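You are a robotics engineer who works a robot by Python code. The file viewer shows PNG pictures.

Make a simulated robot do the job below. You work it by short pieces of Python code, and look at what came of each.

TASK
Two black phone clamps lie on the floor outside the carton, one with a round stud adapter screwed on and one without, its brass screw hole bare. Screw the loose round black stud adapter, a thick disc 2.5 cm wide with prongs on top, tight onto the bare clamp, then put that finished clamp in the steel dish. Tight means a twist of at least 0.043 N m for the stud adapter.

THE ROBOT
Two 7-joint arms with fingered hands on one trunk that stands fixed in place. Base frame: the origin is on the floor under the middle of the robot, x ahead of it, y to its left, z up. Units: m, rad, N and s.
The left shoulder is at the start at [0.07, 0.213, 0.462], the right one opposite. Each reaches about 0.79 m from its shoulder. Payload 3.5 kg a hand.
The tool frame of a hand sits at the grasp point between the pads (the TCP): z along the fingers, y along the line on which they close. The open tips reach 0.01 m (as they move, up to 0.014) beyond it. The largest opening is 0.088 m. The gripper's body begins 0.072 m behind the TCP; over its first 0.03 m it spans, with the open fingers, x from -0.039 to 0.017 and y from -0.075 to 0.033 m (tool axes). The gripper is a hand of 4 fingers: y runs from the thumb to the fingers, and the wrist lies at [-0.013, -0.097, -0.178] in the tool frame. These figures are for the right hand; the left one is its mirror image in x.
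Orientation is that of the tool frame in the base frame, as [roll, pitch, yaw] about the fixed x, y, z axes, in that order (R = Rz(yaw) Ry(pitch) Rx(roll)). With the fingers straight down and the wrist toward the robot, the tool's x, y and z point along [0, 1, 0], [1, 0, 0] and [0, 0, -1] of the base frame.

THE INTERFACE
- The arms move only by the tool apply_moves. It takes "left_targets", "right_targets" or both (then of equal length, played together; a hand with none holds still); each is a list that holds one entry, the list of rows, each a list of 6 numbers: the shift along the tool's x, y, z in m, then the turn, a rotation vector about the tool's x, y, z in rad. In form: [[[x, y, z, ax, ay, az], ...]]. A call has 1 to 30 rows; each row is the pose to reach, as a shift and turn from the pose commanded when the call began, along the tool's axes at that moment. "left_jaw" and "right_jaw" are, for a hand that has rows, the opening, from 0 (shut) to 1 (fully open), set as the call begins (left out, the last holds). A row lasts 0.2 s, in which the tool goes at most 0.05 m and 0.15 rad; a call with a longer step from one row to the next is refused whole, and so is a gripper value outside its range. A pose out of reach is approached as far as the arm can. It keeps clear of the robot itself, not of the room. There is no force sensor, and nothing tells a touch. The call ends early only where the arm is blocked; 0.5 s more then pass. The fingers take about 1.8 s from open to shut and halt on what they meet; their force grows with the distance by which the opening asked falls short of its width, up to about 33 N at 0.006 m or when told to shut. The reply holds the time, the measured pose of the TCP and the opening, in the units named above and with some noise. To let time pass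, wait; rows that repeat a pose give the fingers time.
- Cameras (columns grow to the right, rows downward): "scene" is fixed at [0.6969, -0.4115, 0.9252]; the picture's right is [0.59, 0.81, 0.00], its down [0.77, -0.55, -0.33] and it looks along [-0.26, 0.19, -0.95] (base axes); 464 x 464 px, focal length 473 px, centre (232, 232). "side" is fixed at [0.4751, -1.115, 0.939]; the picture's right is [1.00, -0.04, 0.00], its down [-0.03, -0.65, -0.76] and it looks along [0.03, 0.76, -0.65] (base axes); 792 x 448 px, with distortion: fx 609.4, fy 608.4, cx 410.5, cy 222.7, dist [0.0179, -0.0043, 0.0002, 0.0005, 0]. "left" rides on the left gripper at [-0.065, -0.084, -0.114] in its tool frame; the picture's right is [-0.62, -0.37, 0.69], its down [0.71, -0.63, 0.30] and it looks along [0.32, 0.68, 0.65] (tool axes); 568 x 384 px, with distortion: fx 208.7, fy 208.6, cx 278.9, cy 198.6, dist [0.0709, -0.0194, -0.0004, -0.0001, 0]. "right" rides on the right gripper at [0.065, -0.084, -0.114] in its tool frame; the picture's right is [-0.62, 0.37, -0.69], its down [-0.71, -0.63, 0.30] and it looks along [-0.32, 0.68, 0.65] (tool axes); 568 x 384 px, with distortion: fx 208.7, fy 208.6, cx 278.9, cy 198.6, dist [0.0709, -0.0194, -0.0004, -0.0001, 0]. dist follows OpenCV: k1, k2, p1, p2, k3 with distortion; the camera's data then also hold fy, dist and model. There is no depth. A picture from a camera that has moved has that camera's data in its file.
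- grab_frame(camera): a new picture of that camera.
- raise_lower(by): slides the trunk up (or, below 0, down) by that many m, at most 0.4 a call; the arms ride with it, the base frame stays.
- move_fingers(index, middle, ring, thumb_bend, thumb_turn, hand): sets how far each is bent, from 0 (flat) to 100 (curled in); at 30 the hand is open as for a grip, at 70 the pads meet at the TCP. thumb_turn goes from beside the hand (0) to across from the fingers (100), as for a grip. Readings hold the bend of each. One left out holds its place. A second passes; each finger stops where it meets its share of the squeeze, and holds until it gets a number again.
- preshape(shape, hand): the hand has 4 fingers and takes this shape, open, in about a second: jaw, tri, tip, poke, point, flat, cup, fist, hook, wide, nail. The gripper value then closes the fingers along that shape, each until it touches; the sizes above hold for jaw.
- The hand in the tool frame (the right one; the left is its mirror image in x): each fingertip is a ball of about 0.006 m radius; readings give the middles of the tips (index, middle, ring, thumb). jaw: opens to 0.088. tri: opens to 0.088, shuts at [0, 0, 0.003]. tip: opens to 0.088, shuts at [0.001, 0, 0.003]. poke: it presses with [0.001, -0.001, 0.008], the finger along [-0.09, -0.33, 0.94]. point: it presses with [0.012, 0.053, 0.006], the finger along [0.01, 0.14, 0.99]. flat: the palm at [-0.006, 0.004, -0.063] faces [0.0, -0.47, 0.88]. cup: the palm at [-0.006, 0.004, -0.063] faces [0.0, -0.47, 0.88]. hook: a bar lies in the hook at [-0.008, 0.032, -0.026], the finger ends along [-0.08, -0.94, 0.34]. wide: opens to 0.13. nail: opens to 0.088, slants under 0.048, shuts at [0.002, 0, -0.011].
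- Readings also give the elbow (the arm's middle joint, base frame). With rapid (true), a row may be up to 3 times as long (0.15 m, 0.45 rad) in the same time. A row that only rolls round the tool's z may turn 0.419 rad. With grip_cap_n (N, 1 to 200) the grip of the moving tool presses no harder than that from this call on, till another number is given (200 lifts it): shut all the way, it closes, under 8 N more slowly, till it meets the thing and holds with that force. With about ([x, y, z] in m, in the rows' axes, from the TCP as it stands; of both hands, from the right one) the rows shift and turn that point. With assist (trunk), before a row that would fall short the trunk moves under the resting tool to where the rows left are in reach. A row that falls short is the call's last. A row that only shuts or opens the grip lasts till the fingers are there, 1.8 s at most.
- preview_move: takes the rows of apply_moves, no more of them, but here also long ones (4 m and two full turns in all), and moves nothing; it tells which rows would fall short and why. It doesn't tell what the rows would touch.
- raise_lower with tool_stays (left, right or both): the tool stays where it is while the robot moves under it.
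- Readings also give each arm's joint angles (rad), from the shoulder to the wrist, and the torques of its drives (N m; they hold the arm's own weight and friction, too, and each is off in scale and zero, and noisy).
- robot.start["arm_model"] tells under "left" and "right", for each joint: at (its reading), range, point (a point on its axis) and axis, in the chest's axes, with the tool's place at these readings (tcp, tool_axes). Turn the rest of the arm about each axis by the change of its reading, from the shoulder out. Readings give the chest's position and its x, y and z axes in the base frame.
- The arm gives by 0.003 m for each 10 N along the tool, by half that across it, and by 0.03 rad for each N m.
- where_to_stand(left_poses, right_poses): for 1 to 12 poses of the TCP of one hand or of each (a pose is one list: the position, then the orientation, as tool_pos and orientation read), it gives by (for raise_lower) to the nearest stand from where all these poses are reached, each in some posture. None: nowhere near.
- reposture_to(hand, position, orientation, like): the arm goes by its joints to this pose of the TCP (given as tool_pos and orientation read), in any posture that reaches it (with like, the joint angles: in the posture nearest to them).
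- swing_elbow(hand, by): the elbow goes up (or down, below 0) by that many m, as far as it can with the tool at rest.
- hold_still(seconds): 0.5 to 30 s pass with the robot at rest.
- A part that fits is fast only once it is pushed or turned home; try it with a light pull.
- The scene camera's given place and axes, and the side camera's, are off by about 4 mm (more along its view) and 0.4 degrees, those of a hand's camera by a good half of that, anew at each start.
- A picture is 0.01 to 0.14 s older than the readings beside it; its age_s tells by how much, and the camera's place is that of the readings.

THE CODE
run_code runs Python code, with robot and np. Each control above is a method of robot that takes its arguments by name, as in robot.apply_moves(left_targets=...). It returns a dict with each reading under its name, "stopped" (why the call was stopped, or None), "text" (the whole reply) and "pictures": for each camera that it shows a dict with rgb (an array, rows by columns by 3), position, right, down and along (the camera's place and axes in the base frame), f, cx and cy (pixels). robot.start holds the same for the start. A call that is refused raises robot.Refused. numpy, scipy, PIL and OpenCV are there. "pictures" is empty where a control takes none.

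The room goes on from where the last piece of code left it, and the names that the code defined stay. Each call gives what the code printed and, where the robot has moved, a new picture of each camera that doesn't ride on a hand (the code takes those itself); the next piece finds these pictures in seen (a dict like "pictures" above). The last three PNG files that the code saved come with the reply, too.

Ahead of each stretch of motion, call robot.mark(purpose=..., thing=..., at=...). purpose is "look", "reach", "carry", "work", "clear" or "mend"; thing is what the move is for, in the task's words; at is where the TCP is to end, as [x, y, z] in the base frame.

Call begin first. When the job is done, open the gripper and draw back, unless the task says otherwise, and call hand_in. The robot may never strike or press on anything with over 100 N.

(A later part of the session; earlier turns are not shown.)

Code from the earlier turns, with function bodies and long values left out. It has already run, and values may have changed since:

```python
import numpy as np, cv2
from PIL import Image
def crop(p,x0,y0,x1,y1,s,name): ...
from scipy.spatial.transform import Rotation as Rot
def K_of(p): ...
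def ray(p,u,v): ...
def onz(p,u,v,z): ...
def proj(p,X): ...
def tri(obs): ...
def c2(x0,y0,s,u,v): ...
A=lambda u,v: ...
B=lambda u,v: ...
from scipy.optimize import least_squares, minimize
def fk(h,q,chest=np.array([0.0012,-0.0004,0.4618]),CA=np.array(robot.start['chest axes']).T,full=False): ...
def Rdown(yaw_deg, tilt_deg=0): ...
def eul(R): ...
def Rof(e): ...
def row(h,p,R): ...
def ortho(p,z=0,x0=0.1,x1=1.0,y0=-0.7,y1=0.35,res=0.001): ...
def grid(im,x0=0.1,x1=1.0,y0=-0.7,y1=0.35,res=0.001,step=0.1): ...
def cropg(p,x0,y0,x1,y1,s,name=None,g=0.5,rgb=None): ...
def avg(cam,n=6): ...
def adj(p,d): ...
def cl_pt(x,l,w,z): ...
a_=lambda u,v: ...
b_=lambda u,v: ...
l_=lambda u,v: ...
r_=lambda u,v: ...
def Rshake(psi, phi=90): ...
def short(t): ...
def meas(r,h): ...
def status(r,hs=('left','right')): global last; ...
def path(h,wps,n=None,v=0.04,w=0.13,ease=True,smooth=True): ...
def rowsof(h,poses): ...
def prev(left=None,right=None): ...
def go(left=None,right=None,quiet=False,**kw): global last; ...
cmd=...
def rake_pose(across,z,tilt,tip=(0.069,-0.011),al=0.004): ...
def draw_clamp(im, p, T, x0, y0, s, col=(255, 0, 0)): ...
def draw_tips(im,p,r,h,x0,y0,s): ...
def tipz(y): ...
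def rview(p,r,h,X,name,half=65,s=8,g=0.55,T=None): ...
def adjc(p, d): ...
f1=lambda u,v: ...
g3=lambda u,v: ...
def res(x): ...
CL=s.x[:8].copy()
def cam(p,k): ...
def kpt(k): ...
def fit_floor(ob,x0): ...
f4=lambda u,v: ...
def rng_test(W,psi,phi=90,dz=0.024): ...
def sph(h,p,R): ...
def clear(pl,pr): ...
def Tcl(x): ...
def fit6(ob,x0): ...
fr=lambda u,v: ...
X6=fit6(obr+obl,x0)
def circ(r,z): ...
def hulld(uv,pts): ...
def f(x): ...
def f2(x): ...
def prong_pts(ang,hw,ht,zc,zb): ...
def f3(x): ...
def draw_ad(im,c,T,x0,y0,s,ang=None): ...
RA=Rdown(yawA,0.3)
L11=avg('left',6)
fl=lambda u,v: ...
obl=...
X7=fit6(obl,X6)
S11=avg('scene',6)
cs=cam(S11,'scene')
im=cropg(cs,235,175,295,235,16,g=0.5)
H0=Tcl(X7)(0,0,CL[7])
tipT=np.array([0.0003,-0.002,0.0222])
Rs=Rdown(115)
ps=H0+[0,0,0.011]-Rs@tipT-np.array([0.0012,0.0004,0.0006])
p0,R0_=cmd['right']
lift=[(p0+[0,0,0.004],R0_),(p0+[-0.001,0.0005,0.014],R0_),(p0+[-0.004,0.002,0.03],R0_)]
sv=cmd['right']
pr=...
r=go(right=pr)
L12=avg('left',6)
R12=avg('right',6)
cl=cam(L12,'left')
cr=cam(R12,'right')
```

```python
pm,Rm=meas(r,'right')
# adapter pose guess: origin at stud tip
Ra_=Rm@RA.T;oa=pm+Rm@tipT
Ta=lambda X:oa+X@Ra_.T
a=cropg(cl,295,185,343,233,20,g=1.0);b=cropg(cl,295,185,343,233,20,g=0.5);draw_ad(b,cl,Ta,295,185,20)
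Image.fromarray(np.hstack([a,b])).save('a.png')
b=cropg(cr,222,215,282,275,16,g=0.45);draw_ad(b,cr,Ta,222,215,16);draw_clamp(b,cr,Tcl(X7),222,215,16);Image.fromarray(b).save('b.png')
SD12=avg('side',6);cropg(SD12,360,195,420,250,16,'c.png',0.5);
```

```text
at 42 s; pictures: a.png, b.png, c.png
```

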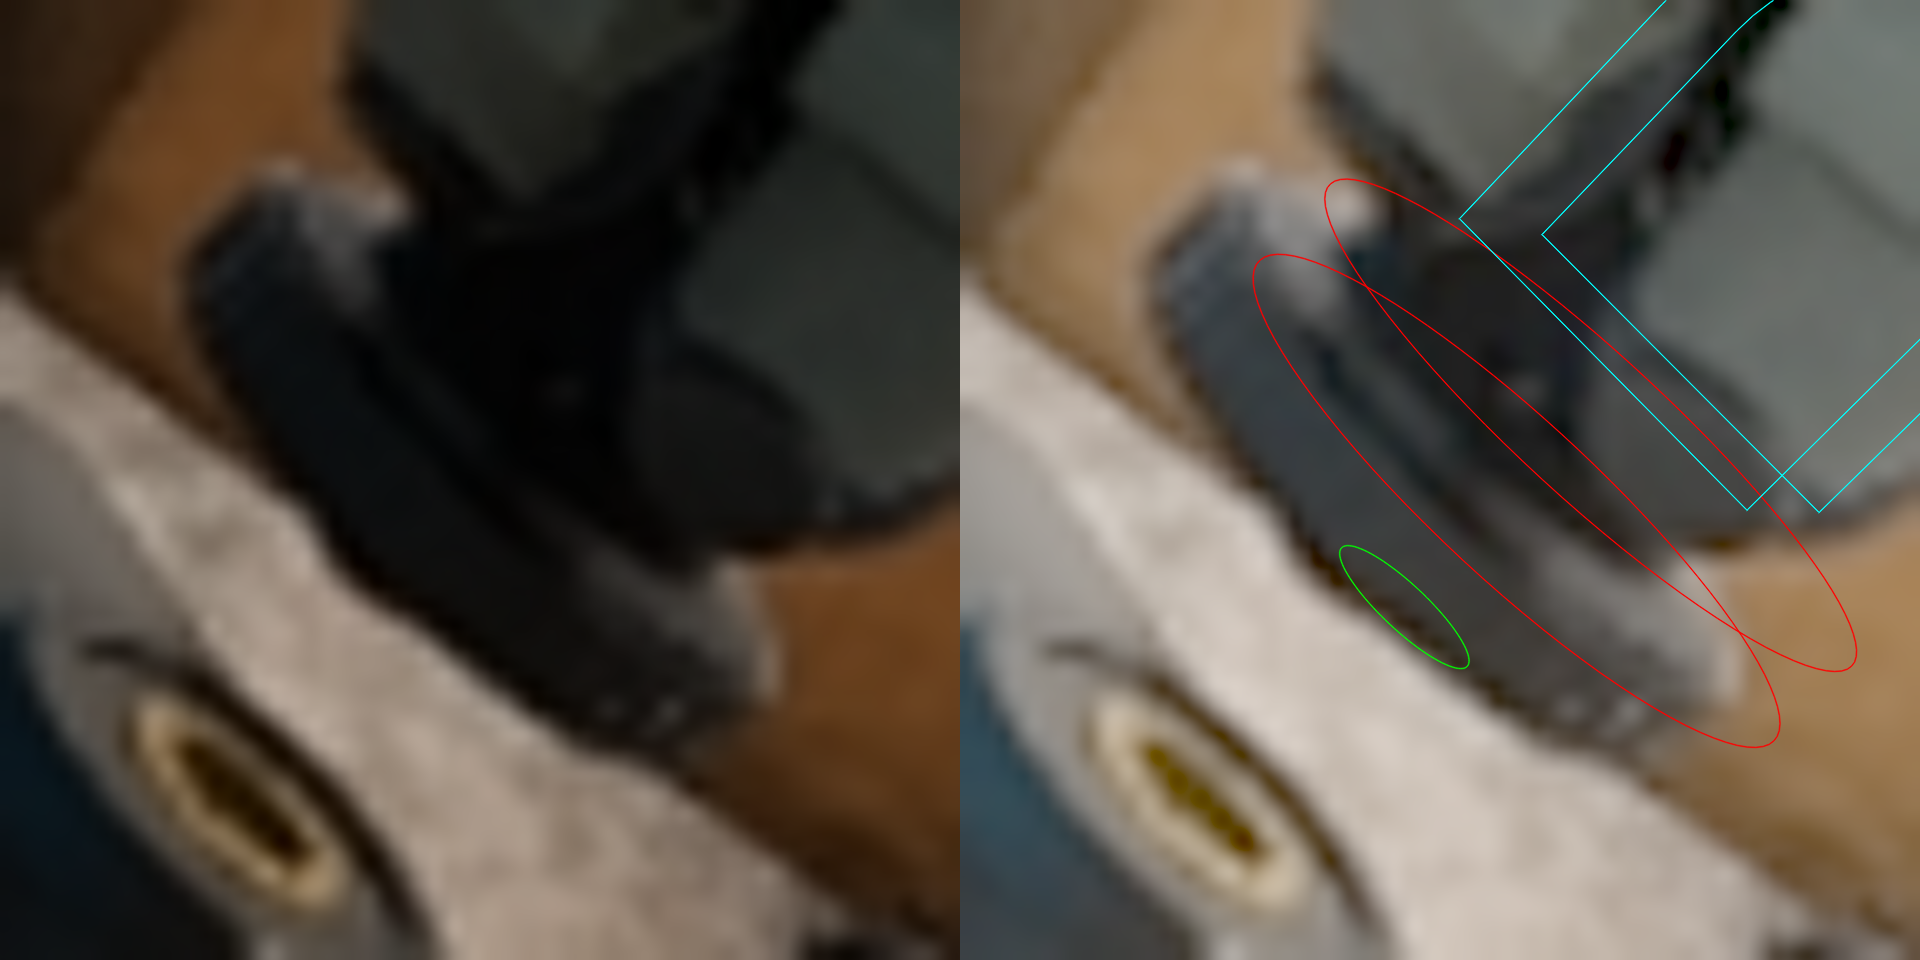

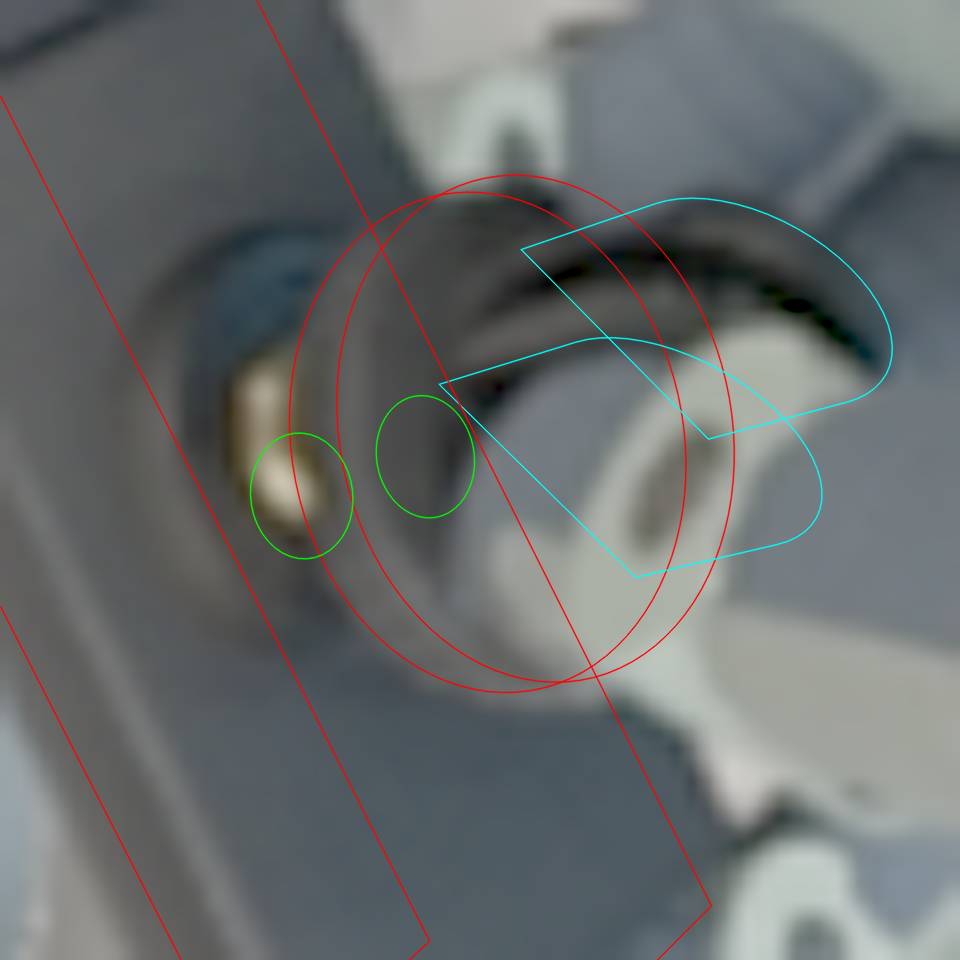

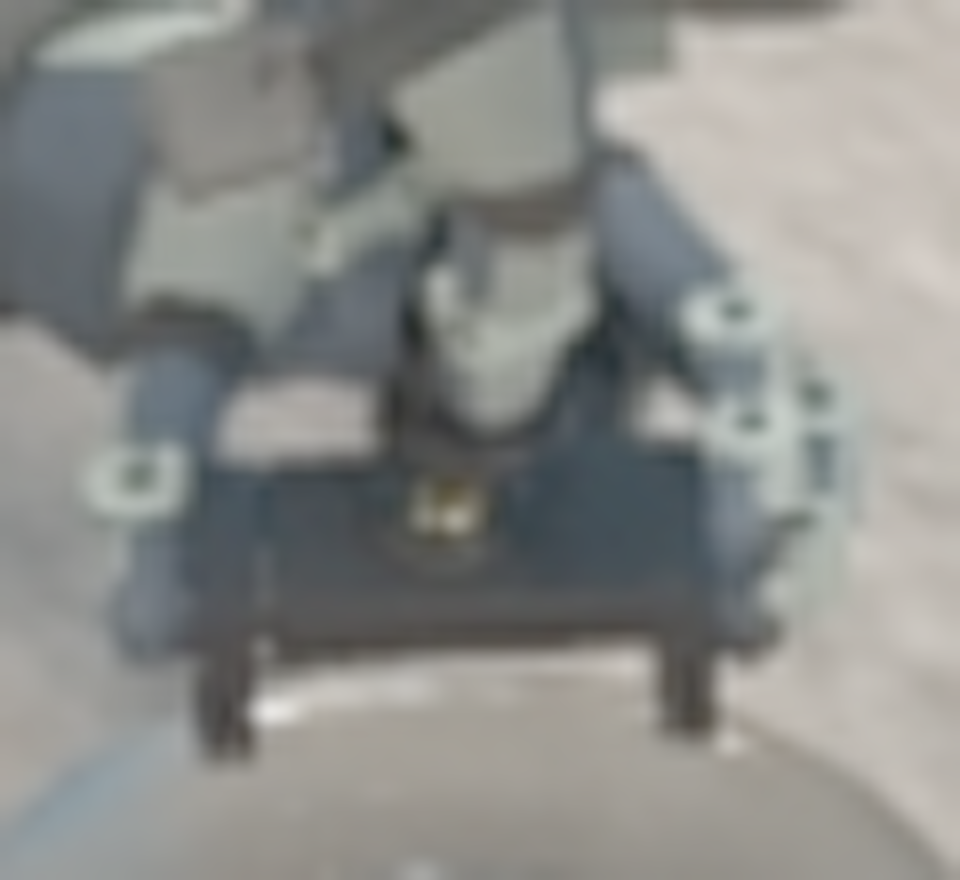

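```python
def avgf(camn,n=10):
    ps=[robot.grab_frame(camera=camn)['pictures'][camn] for i in range(n)]
    p=dict(ps[-1]);p['rgb']=np.mean([q['rgb'] for q in ps],0)
    for k in ['position','right','down','along']: p[k]=np.mean([q[k] for q in ps],0)
    return p
def cropc(p,x0,y0,w,h,s,lo=5,hi=90,g=0.7,gridstep=None):
    a=p['rgb'][y0:y0+h,x0:x0+w].astype(np.float32)
    a=cv2.resize(a,None,fx=s,fy=s,interpolation=cv2.INTER_CUBIC)
    a=(((a-lo)/(hi-lo)).clip(0,1)**g*255).astype(np.uint8)
    return np.ascontiguousarray(a)
L12=avgf('left',12);R12=avgf('right',12);cl=cam(L12,'left');cr=cam(R12,'right')
Image.fromarray(cropc(cr,222,215,60,60,18,5,70)).save('a.png')
Image.fromarray(cropc(cl,285,185,58,58,18,0,170,0.6)).save('b.png')
```

```text
at 42 s; pictures: a.png, b.png
```

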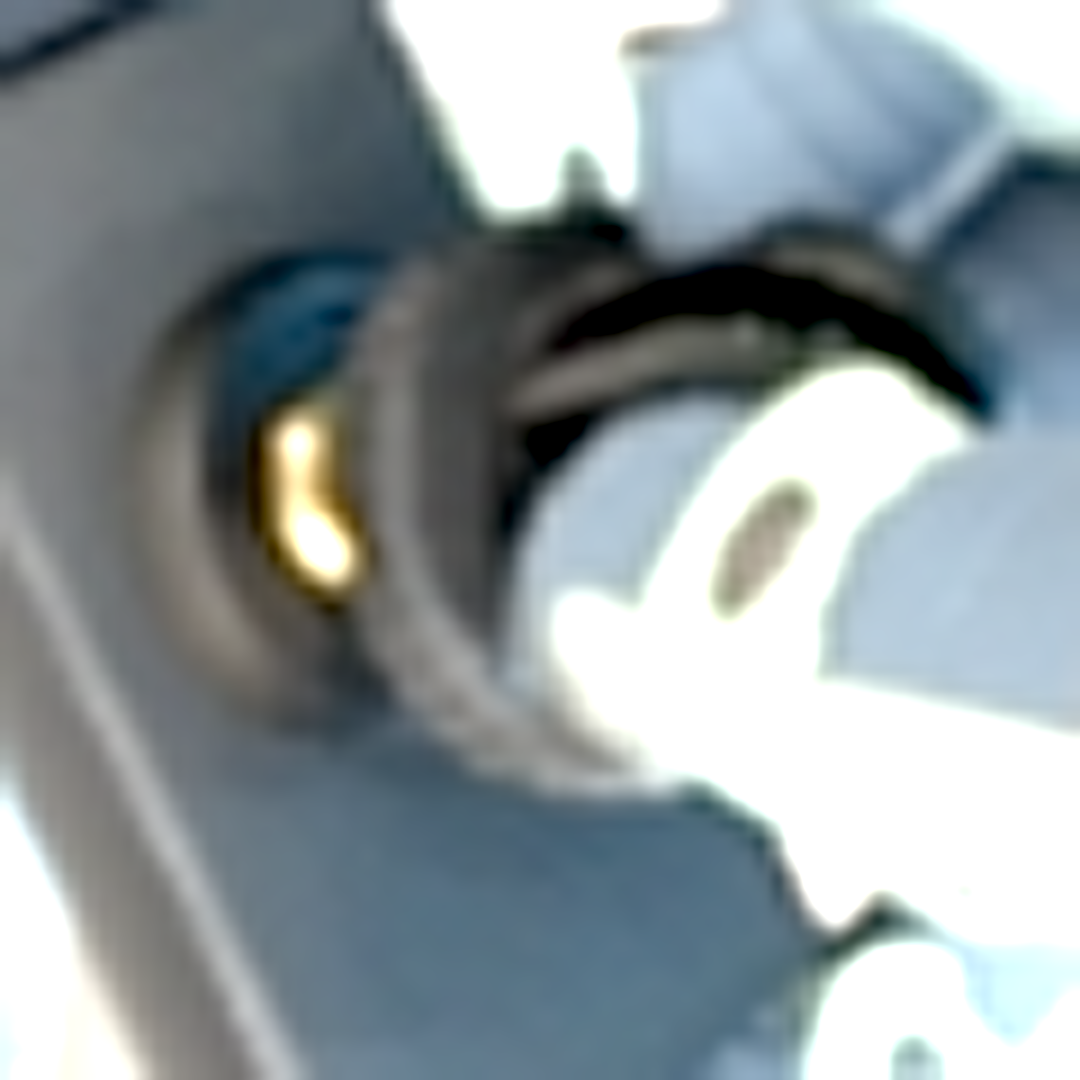

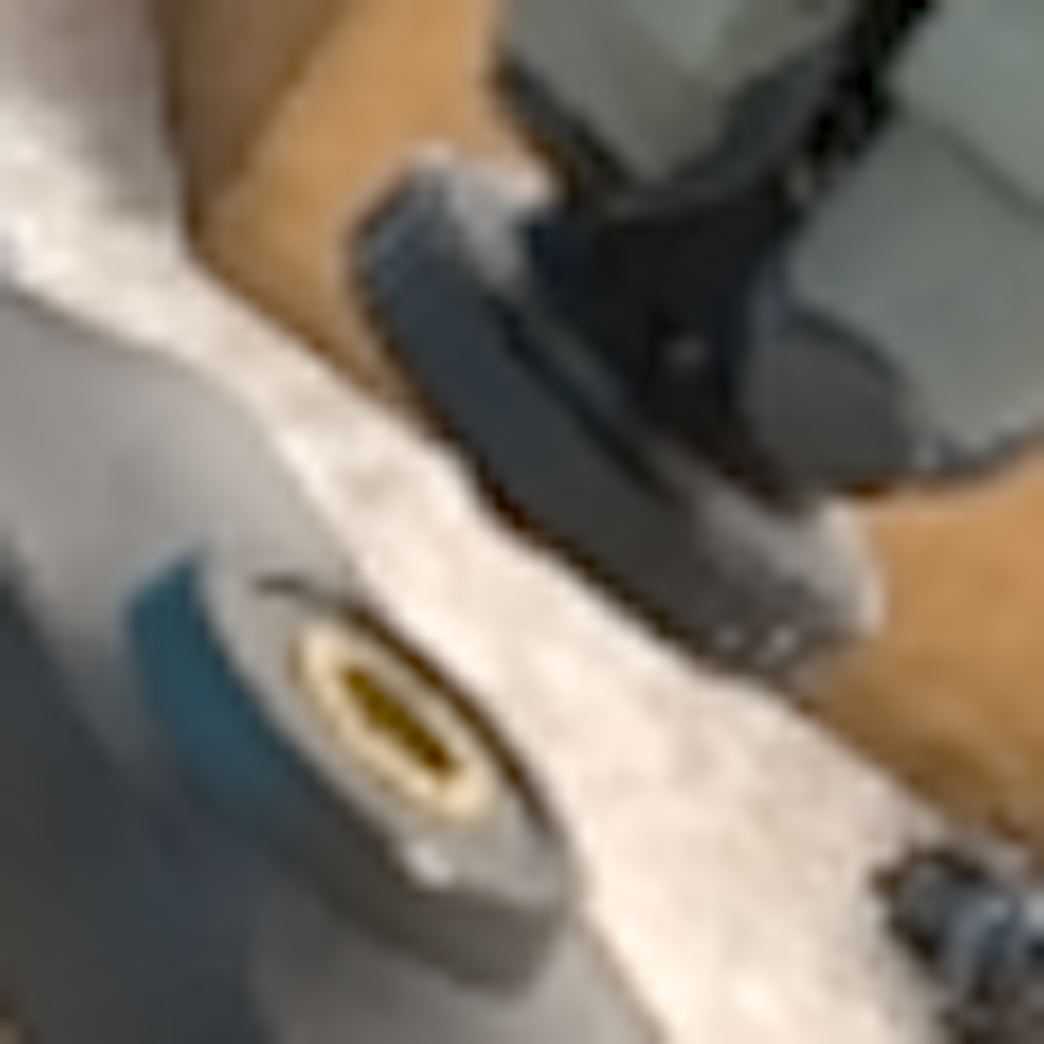

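```python
def axR(a,b):
    z=np.array([a,b,1.]);z/=np.linalg.norm(z);x=np.cross([0,1,0],z);x/=np.linalg.norm(x);return np.stack([x,np.cross(z,x),z],1)
def pts(v,L): return [c2(*v,u,w) for u,w in L]
vR=(222,215,18);vL=(285,185,18)
O=dict(
 rds=pts(vR,[(340,380),(338,470),(345,560),(365,640),(410,710),(470,768),(540,793),(620,797),(400,275),(470,232),(560,212),(630,222)]),
 rdt=pts(vR,[(440,290),(413,370),(412,470),(425,570),(480,670),(560,730)]),
 rbs=pts(vR,[(130,470),(138,390),(175,320),(250,265),(330,250),(135,560),(170,650),(230,715),(300,735)]),
 rbt=pts(vR,[(205,380),(203,480),(225,580),(275,655)]),
 rbr=pts(vR,[(258,450),(262,520),(300,585),(340,600),(290,400)]),
 lds=pts(vL,[(352,250),(365,315),(410,400),(455,462),(590,590),(660,645),(730,680),(800,683),(845,655),(882,610),(868,550),(835,505),(390,192),(435,150),(500,158),(550,185)]),
 ldt=pts(vL,[(450,215),(490,290),(560,390),(640,480),(740,570),(830,618)]),
 lst=pts(vL,[(482,510),(515,538)]),
 lbs=pts(vL,[(125,610),(140,700),(200,795),(300,890),(400,965),(490,995),(530,975),(570,915),(570,860),(400,620),(480,700),(545,795)]),
 lbt=pts(vL,[(197,570),(220,650),(290,750),(380,840),(470,895),(540,912)]),
 lbr=pts(vL,[(303,630),(487,812),(345,750),(420,810),(440,690)]),
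 lh=c2(*vL,398,722))
def model(x):
    H=x[0:3];RH=axR(*x[3:5]);D=x[5:8];RD=axR(*x[8:10]);rd,td,rb,tb,rr,ls=x[10:16]
    b=lambda r,z:H+circ(r,z)@RH.T;d=lambda r,z:D+circ(r,z)@RD.T
    return dict(ds=np.vstack([d(rd,0),d(rd,td)]),dt=d(rd,td),st=np.vstack([d(0.003,-ls),d(0.003,0)]),bs=np.vstack([b(rb,0),b(rb,-tb)]),bt=b(rb,0),br=b(rr,0))
def fres(x,O,cl,cr):
    M=model(x);r=[]
    for k,v in O.items():
        if k=='lh': r+=list(2*(proj(cl,x[:3])[0]-v));continue
        r+=list(hulld(proj(cl,M[k[1:]]) if k[0]=='l' else proj(cr,M[k[1:]]+x[16:19]),v))
    return np.r_[np.array(r)/0.4,x[16:19]/0.003,(x[10]-0.0125)/0.0002,(x[3]-0.02)/0.015,(x[4]-0.0157)/0.015]
x0=np.r_[H0,0.015,0.015,H0+[0,0,0.014],0,0,0.0125,0.005,0.012,0.004,0.005,0.003,0,0,0]
from scipy.optimize._numdiff import approx_derivative
def lsq(f,x0,sc):
    s=least_squares(lambda y:f(x0+y*sc),np.zeros(len(x0)),jac=lambda y:approx_derivative(lambda y:f(x0+y*sc),y,abs_step=0.02,method='3-point'))
    return x0+s.x*sc,np.sqrt(np.diag(np.linalg.pinv(s.jac.T@s.jac)))*sc,s
scl=np.array([.001]*3+[.02]*2+[.001]*3+[.02]*2+[.001]*9)
xs,sd_,s=lsq(lambda x:fres(x,O,cl,cr),x0,scl)
names='Hx Hy Hz Ha Hb Dx Dy Dz Da Db rd td rb tb rr ls ox oy oz'.split()
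for n,a,b in zip(names,xs,sd_): print(n,round(a,4),round(b,4))
print('D-H',xs[5:8]-xs[:3],'rms',np.sqrt(np.mean(s.fun**2)))
def drawM(im,c,M,v,off=0):
    for k,col in [('dt',(255,0,0)),('bt',(0,255,0)),('br',(0,255,0))]:
        uv=proj(c,M[k]+off);cv2.polylines(im,[np.round(((uv-v[:2]+.5)*v[2]-.5)*16).astype(np.int32)],True,col,1,cv2.LINE_AA,4)
    for k,col in [('ds',(255,0,0)),('bs',(0,255,0)),('st',(255,255,0))]:
        uv=proj(c,M[k]+off);uv=cv2.convexHull(uv.astype(np.float32))[:,0];cv2.polylines(im,[np.round(((uv-v[:2]+.5)*v[2]-.5)*16).astype(np.int32)],True,col,1,cv2.LINE_AA,4)
M=model(xs)
im=cropc(cr,222,215,60,60,18,5,70);drawM(im,cr,M,vR,xs[16:19]);Image.fromarray(im).save('a.png')
im=cropc(cl,285,185,58,58,18,0,170,0.6);drawM(im,cl,M,vL);Image.fromarray(im).save('b.png')
pm,Rm=meas(last,'right');print('disc in tool (right cam frame)',Rm.T@(xs[5:8]+xs[16:19]-pm),'axis',Rm.T@axR(*xs[8:10])[:,2])
```

```text
Hx 0.4726 0.001
Hy -0.1718 0.0012
Hz 0.1232 0.0006
Ha 0.0181 0.0099
Hb 0.0027 0.0096
Dx 0.4761 0.0011
Dy -0.1723 0.0013
Dz 0.1361 0.0005
Da -0.0723 0.01
Db -0.0175 0.0101
rd 0.0124 0.0001
td 0.0048 0.0002
rb 0.0106 0.0001
tb 0.0043 0.0002
rr 0.0062 0.0002
ls 0.0035 0.0003
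ox -0.0038 0.0009
oy 0.0022 0.0022
oz 0.0044 0.0013
D-H [ 0.0035 -0.0005  0.0128] rms 1.2188587578403551
disc in tool (right cam frame) [-0.0009 -0.0018  0.0163] axis [ 0.0747  0.0191 -0.997 ]
at 42 s; pictures: a.png, b.png
```

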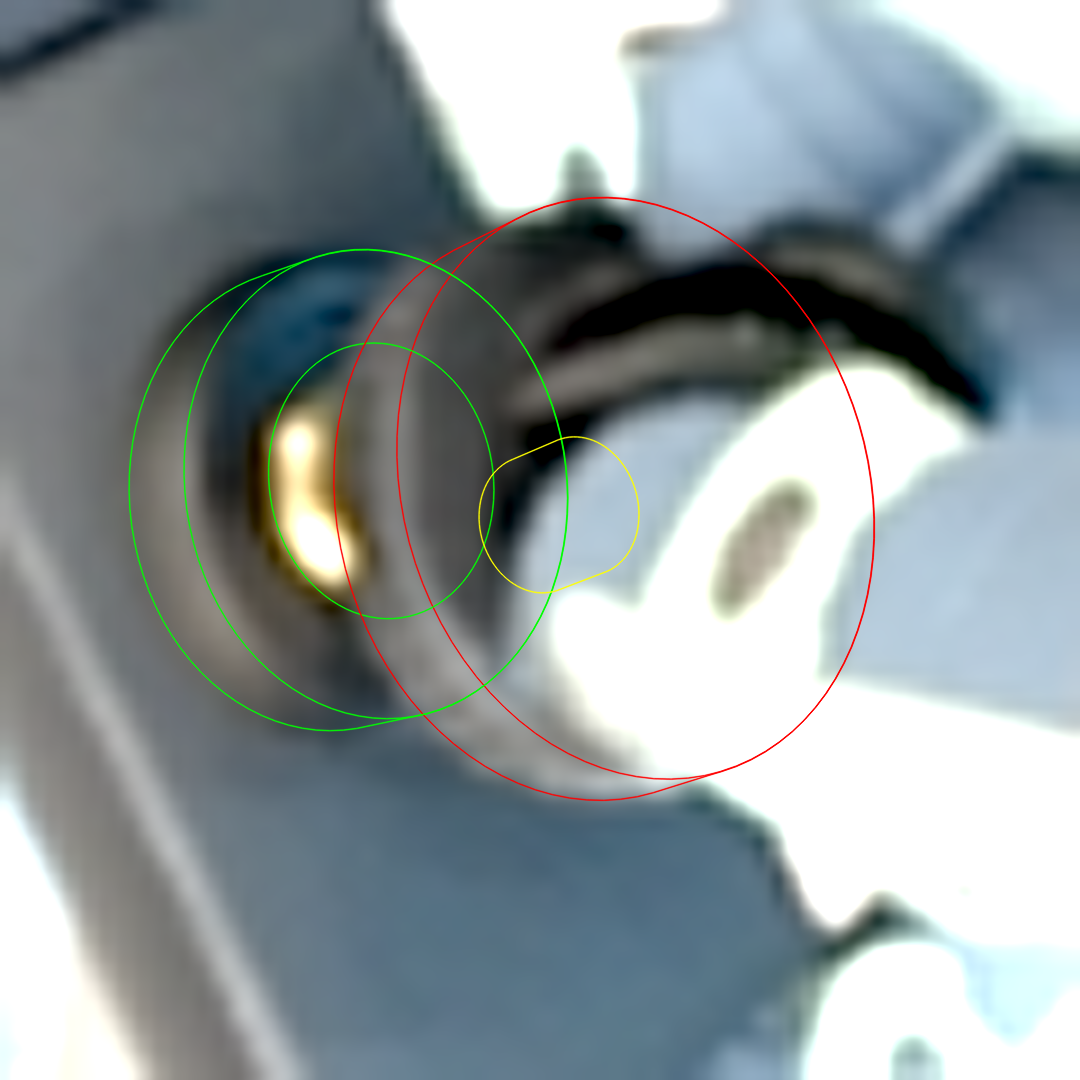

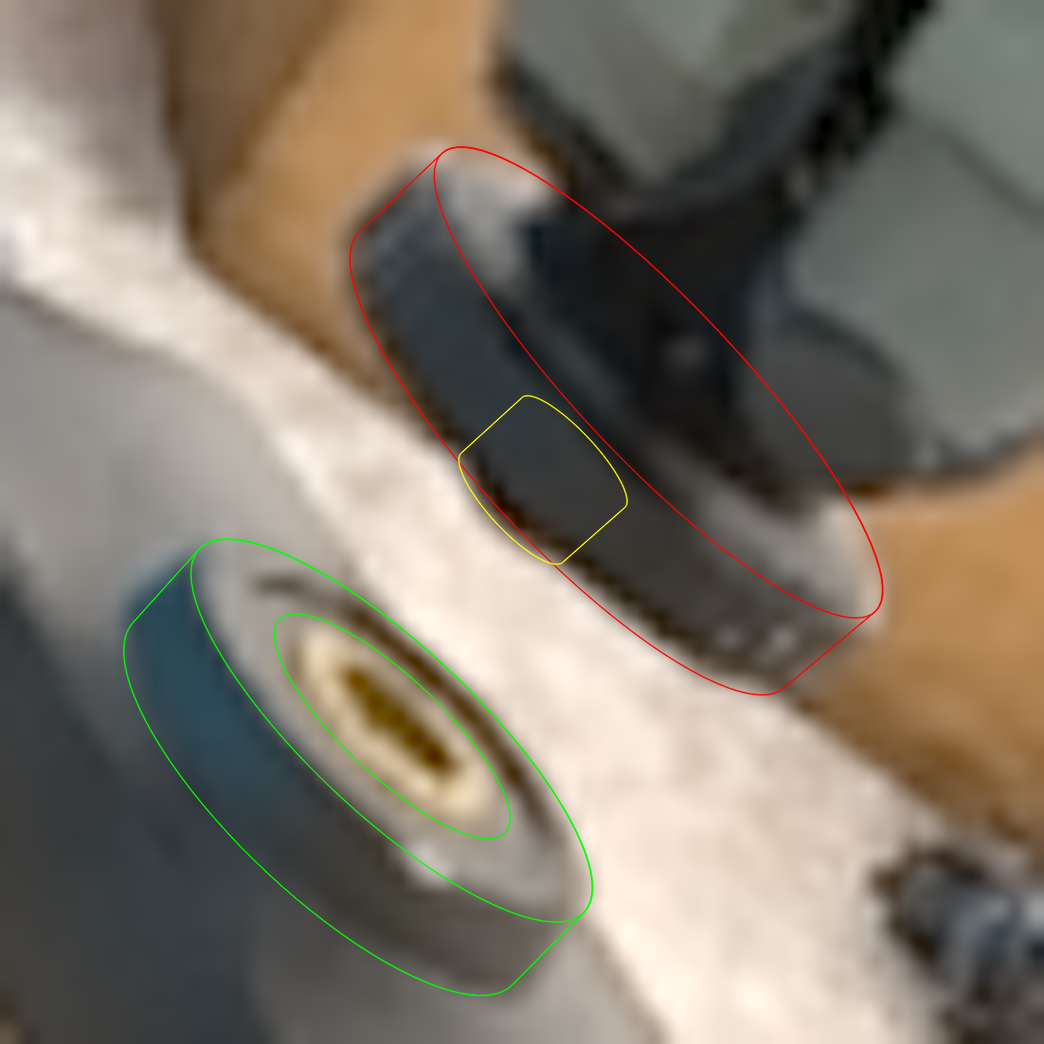

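```python
im=cropc(cl,240,180,115,115,9,0,190,0.6);Image.fromarray(im).save('a.png')
im=cropc(cr,185,185,115,115,9,5,130,0.7);Image.fromarray(im).save('b.png')
```

```text
at 42 s; pictures: a.png, b.png
```

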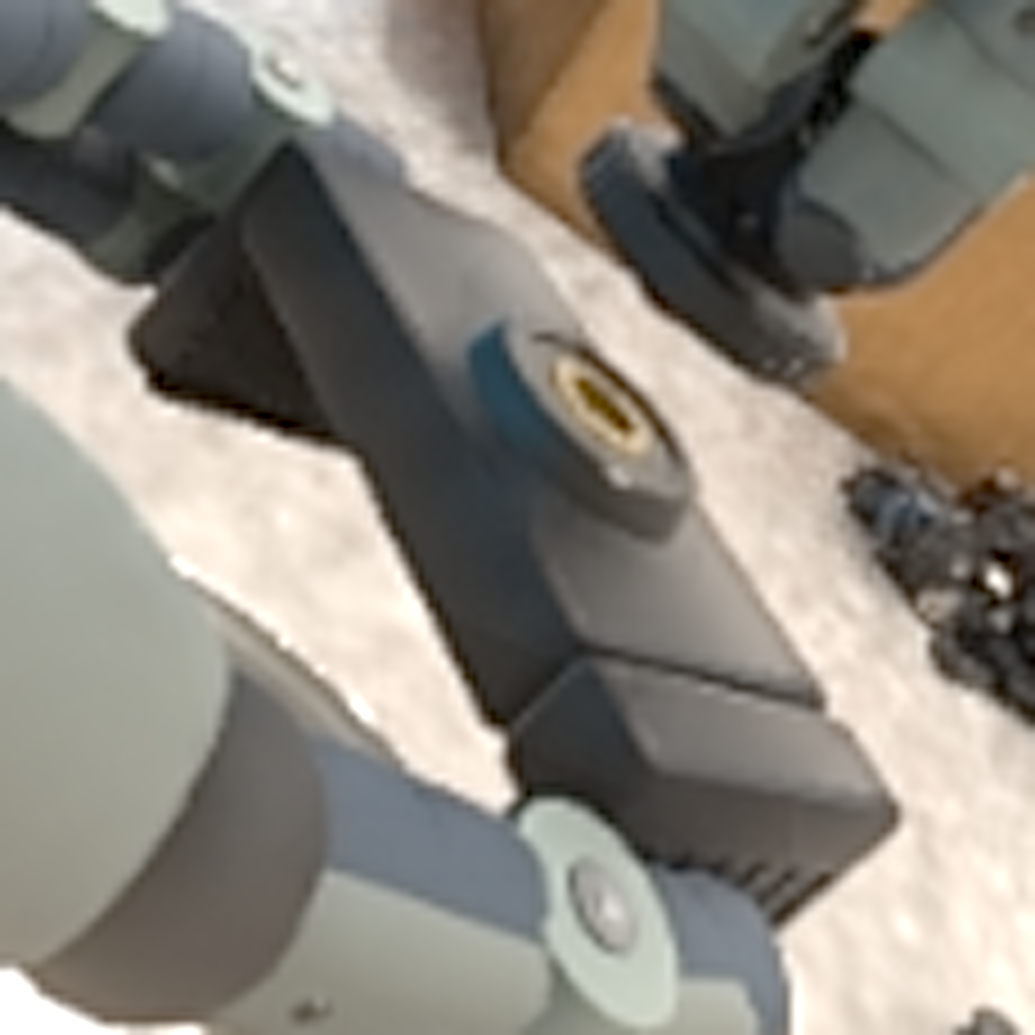

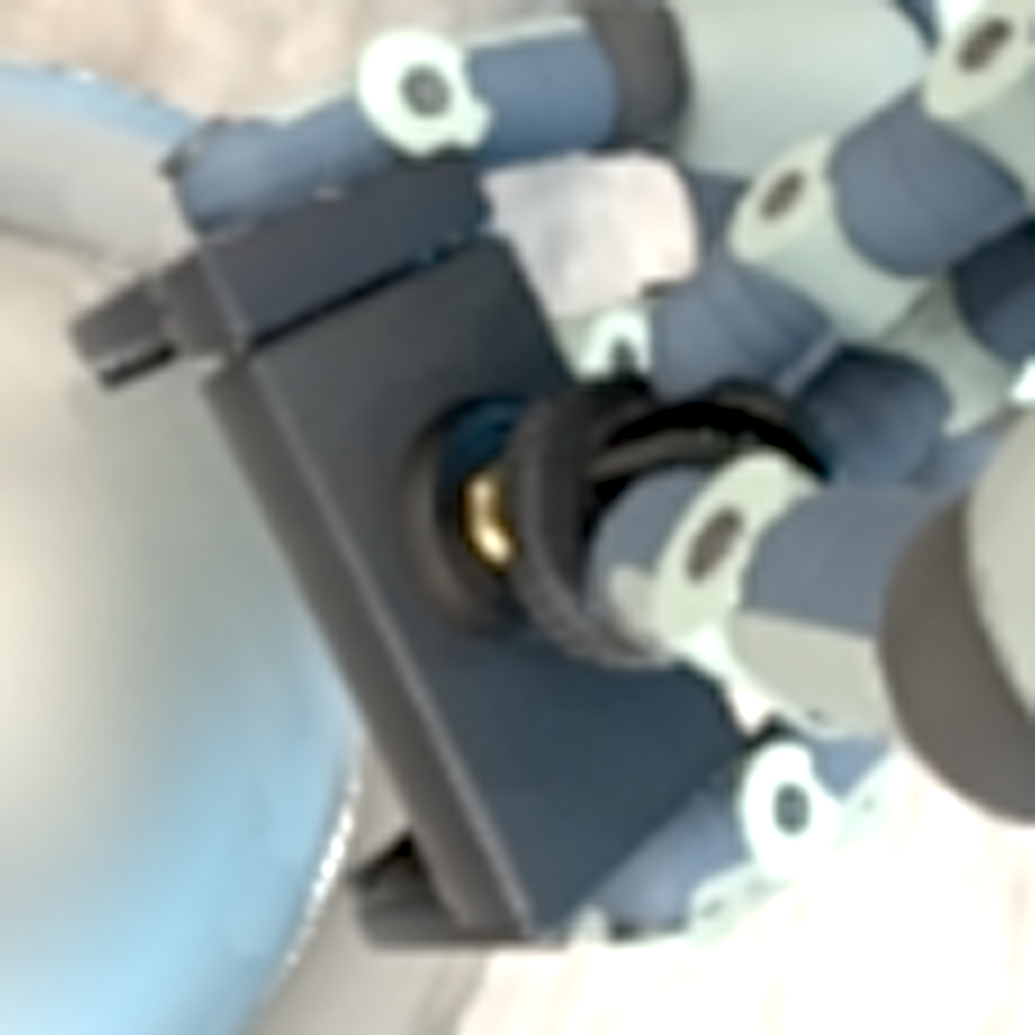

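```python
vl9=(240,180,9);vr9=(185,185,9)
# edge: (cam, axis along which it runs, fixed coords by name, points)
E=[('l','l',('-W','Pb'),pts(vl9,[(375,490),(430,595),(485,705)])),
('l','l',('-W','0'),pts(vl9,[(330,200),(390,310),(570,625)])),
('l','l',('W','0'),pts(vl9,[(540,262),(575,320),(720,535),(770,612),(815,680)])),
('l','w',('Lp','0'),pts(vl9,[(420,193),(470,218)])),
('l','w',('Lg','0'),pts(vl9,[(620,655),(700,678),(790,700)])),
('l','z',('Lp','-W'),pts(vl9,[(270,168),(140,315)])),
('l','z',('Lm','W'),pts(vl9,[(885,838),(800,910)])),
('l','w',('Ll','Hb'),pts(vl9,[(165,393),(250,422),(330,445)])),
('r','l',('W','Pb'),pts(vr9,[(215,412),(280,555),(345,690),(400,810)])),
('r','l',('W','0'),pts(vr9,[(270,400),(380,620),(515,915)])),
('r','l',('-W','0'),pts(vr9,[(520,262),(565,355),(725,700)])),
('r','w',('Lg','0'),pts(vr9,[(280,332),(400,277),(470,248)])),
('r','w',('Lp','0'),pts(vr9,[(590,890),(730,770)])),
('r','z',('Lp','W'),pts(vr9,[(390,950),(540,950)])),
('r','z',('Lm','W'),pts(vr9,[(85,313),(160,275)]))]
def lined(uv,P_):
    out=[]
    for q in P_:
        i=min(max(np.argmin(np.linalg.norm(uv-q,axis=1)),1),len(uv)-2);e=uv[i+1]-uv[i-1];e/=np.linalg.norm(e)
        d=q-uv[i];out.append(e[0]*d[1]-e[1]*d[0])
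    return out
def fres2(x):
    H=x[:3];RH=axR(*x[3:5])@Rot.from_euler('z',x[19]).as_matrix();tb=x[13]
    d={'0':0,'W':x[20],'-W':-x[20],'Pb':x[21],'Lp':x[22],'Lg':x[23],'Lm':x[24],'Ll':x[25],'Hb':-0.0258}
    r=[];t=np.linspace(-0.04,0.04,81)
    for cn,ax,(a,b),P_ in E:
        a,b=d[a]+0*t,d[b]+0*t
        l,w,z={'l':(t,a,b),'w':(a,t,b),'z':(a,b,t)}[ax]
        X=H+np.stack([l,-w,z-tb],1)@RH.T
        r+=lined(proj(cl,X) if cn=='l' else proj(cr,X+x[16:19]),np.array(P_))
    M=model(x);M['bt']=H+circ(x[26],0)@RH.T;M['bs']=np.vstack([M['bt'],H+circ(x[26],-0.0005)@RH.T,H+circ(x[12],-tb)@RH.T])
    D=x[5:8];RD=axR(*x[8:10])
    M['pr']=D+prong_pts(x[27],0.007,0.0043,x[28],0.007)@RD.T
    for k,v in O2.items():
        if k=='lh': r+=list(2*(proj(cl,x[:3])[0]-v));continue
        r+=list(hulld(proj(cl,M[k[1:]]) if k[0]=='l' else proj(cr,M[k[1:]]+x[16:19]),v))
    fres2.M=M
    return np.r_[np.array(r)/0.4,x[16:19]/0.003,(x[10]-0.0125)/0.0002,(x[20]-0.015)/0.0003,(x[27]-np.radians(115))/0.1,(x[28]-0.0165)/0.0006]
O2={k:v for k,v in O.items() if k not in('rbr','lbr')}
O2['rpr']=pts(vR,[(810,212),(870,228),(930,275),(975,345)])
x0=np.r_[xs,0.065,0.015,-0.010,0.034,-0.024,-0.0323,0.025,0.010,np.radians(115),0.0165]
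scl2=np.r_[scl,0.02,[0.001]*7,0.02,0.001]
xs2,sd_,s=lsq(fres2,x0,scl2)
for n,a,b in zip(names+'yaw W Pb Lp Lg Lm Ll rbt pang pz'.split(),xs2,sd_): print(n,round(a,4),round(b,4),end=' | ')
print('\nD-H',xs2[5:8]-xs2[:3],'rms',np.sqrt(np.mean(s.fun**2)));print((s.fun*0.4).round(1))
fres2(xs2);M=fres2.M
im=cropc(cr,222,215,60,60,18,5,70);drawM(im,cr,M,vR,xs2[16:19]);uv=cv2.convexHull(proj(cr,M['pr']+xs2[16:19]).astype(np.float32))[:,0];cv2.polylines(im,[np.round((uv-vR[:2]+.5)*18).astype(np.int32)],True,(0,255,255));Image.fromarray(im).save('a.png')
im=cropc(cl,285,185,58,58,18,0,170,0.6);drawM(im,cl,M,vL);Image.fromarray(im).save('b.png')
print('disc in tool (right cam frame)',Rm.T@(xs2[5:8]+xs2[16:19]-pm),'axis',Rm.T@axR(*xs2[8:10])[:,2])
```

```text
code40:33: RuntimeWarning: invalid value encountered in sqrt
  return x0+s.x*sc,np.sqrt(np.diag(np.linalg.pinv(s.jac.T@s.jac)))*sc,s
Hx 0.4713 0.0008 | Hy -0.1703 0.001 | Hz 0.1239 0.0005 | Ha 0.0178 0.0039 | Hb 0.0041 0.0049 | Dx 0.4747 0.0008 | Dy -0.1706 0.001 | Dz 0.1367 0.0004 | Da -0.0725 0.0096 | Db -0.0202 0.0097 | rd 0.0123 0.0001 | td 0.0047 0.0001 | rb 0.011 0.0001 | tb 0.004 0.0001 | rr 65.5699 nan | ls 0.0034 0.0003 | ox -0.0023 0.0007 | oy 0.0012 0.0018 | oz 0.0028 0.0009 | yaw 0.033 0.0049 | W 0.0155 0.0002 | Pb -0.0091 0.0002 | Lp 0.0334 0.0004 | Lg -0.0242 0.0003 | Lm -0.0334 0.0003 | Ll 0.0266 0.0005 | rbt 0.0099 0.0002 | pang 1.9043 0.0816 | pz 0.016 0.0004 | 
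D-H [ 0.0034 -0.0003  0.0127] rms 0.9001004657256957
[ 0.   0.3  0.3 -0.1 -0.3 -0.   0.2 -0.1  0.1 -0.1 -0.1  0.1  0.3  0.
  0.3  0.1  0.3 -0.6  0.2 -0.1 -0.1  0.2 -0.1  0.1  0.4  0.3  0.5  0.3
 -0.3 -0.   0.3  0.2  0.2  0.2 -0.  -0.5  0.3 -0.3 -0.3  0.3  0.1  0.1
  0.4 -0.3 -0.2  0.3  0.4  0.7  0.3  0.2  0.7  0.6 -0.4 -1.  -0.1 -0.5
 -1.  -0.5 -0.5 -0.8 -0.4  0.1  0.3  0.4  0.7 -0.2  0.1  0.3 -0.1  0.3
 -0.5 -0.5 -0.3 -0.2 -0.1  0.1  0.2 -0.3 -0.3 -0.5  0.3  0.7  0.2 -0.3
 -0.8  0.2  0.2 -0.2 -0.1 -0.4 -0.3 -0.   0.2  0.4  0.2  0.1 -0.1  0.1
 -0.2 -0.1 -0.4 -0.2 -0.4 -0.4 -0.  -0.6  0.5  0.2 -0.2  0.3  0.2  0.4
  0.6  0.4 -0.  -0.5  0.3  0.2  0.3 -0.  -0.6 -0.3  0.2  0.4 -0.4  0.6
 -0.4 -0.4]
code40:41: RuntimeWarning: invalid value encountered in cast
  uv=proj(c,M[k]+off);cv2.polylines(im,[np.round(((uv-v[:2]+.5)*v[2]-.5)*16).astype(np.int32)],True,col,1,cv2.LINE_AA,4)
disc in tool (right cam frame) [-0.0013 -0.0013  0.0174] axis [ 0.0761  0.0166 -0.997 ]
at 42 s; pictures: a.png, b.png
```

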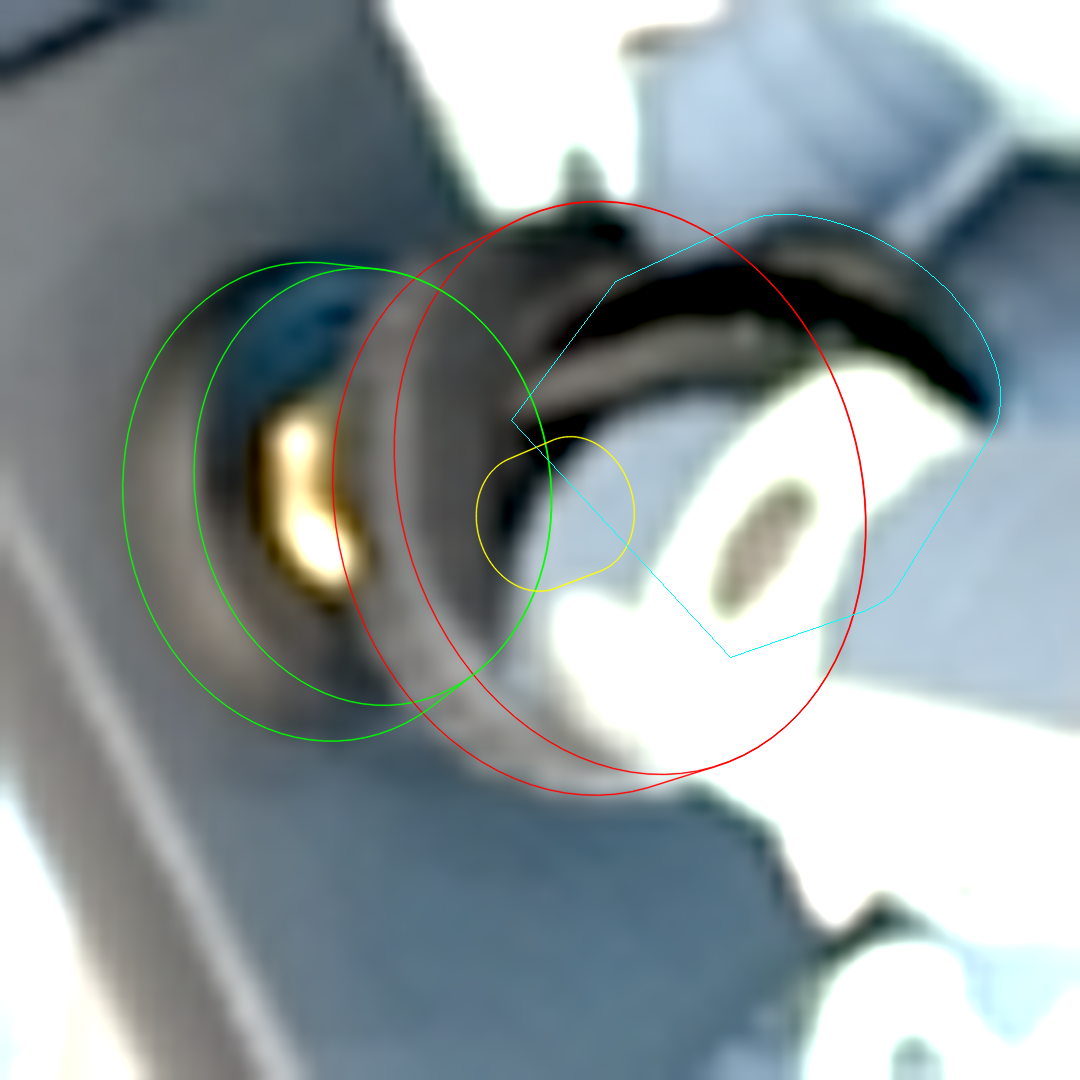

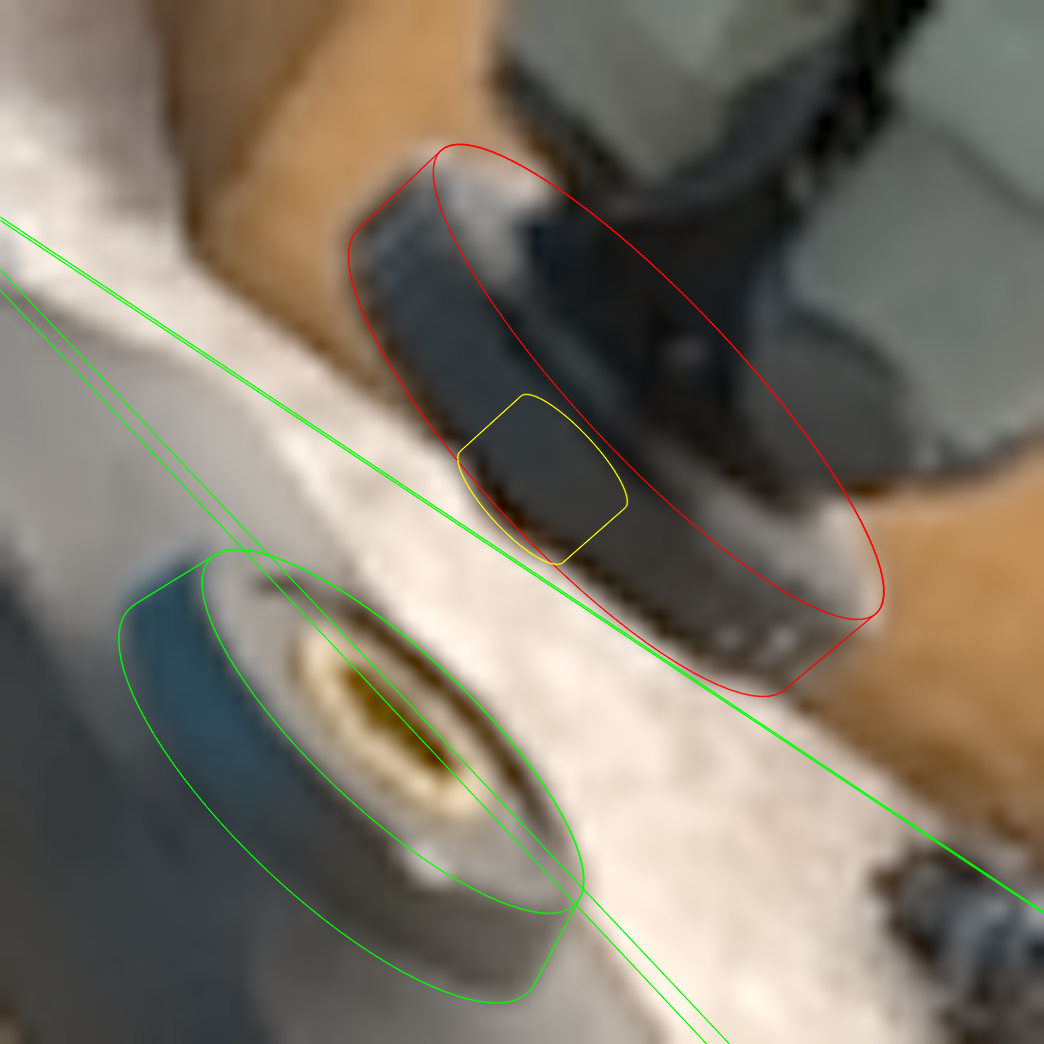

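```python
xs2[14]=0.005
aH=axR(*xs2[3:5])[:,2];aD=axR(-0.066,-0.02)[:,2]
v=np.cross(aD,aH);Ral=Rot.from_rotvec(v/np.linalg.norm(v)*np.arcsin(np.linalg.norm(v))).as_matrix()
DT=np.array([-0.0012,-0.0009,0.0174])   # underside of disc, tool frame
Dm=pm+Rm@DT
Dnew=Dm+(xs2[:3]+aH*0.0059-xs2[5:8])
Rn=Ral@Rm;pn=Dnew-Rn@DT
tgt=(cmd['right'][0]+pn-pm,Ral@cmd['right'][1])
robot.mark(purpose='carry',thing='stud adapter',at=[float(x) for x in pn])
r=go(right=path('right',[tgt],n=3,ease=False))
pm2,Rm2=meas(r,'right');print('disc moved',pm2+Rm2@DT-Dm,'wanted',Dnew-Dm)
L13=avgf('left',10);R13=avgf('right',10);cl=cam(L13,'left');cr=cam(R13,'right')
x=xs2.copy();x[5:8]+=pm2+Rm2@DT-Dm;a=Rm2@Rm.T@aD;x[8:10]=a[:2]/a[2];print(a)
M=model(x);RH=axR(*x[3:5]);M['bt']=x[:3]+circ(x[26],0)@RH.T;M['bs']=np.vstack([M['bt'],x[:3]+circ(x[12],-x[13])@RH.T])
vR=(222,215,18);vL=(285,192,18)
a=cropc(cr,222,215,54,54,18,5,70);b=a.copy();drawM(b,cr,M,vR,x[16:19]);Image.fromarray(np.hstack([a,b])).save('a.png')
a=cropc(cl,285,192,54,54,18,0,170,0.6);b=a.copy();drawM(b,cl,M,vL);Image.fromarray(np.hstack([a,b])).save('b.png')
```

```text
t 43.1 stopped None
  right pos [ 0.4691 -0.169   0.1493] err mm [ 1.3 -0.5 -0.4] rot err [ 0.0022 -0.0023 -0.0025] open 0.0029 bend [67.0, 67.0, 100.0, 68.0, 100.0]
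    q [1.923, 0.063, -0.293, 1.255, -1.201, -0.796, -1.333] tau [23.02, -0.16, -0.36, -4.11, -0.78, 0.08, 0.08] 
    tips [[0.0082, 0.0087, 0.0038], [-0.0077, 0.0076, 0.0038], [-0.0219, -0.0037, -0.0544], [0.0001, -0.0087, 0.0034]]
disc moved [-0.0031 -0.0005 -0.0075] wanted [-0.0033  0.0003 -0.0068]
[0.0118 0.005  0.9999]
at 43 s; pictures: scene, side, a.png, b.png
```

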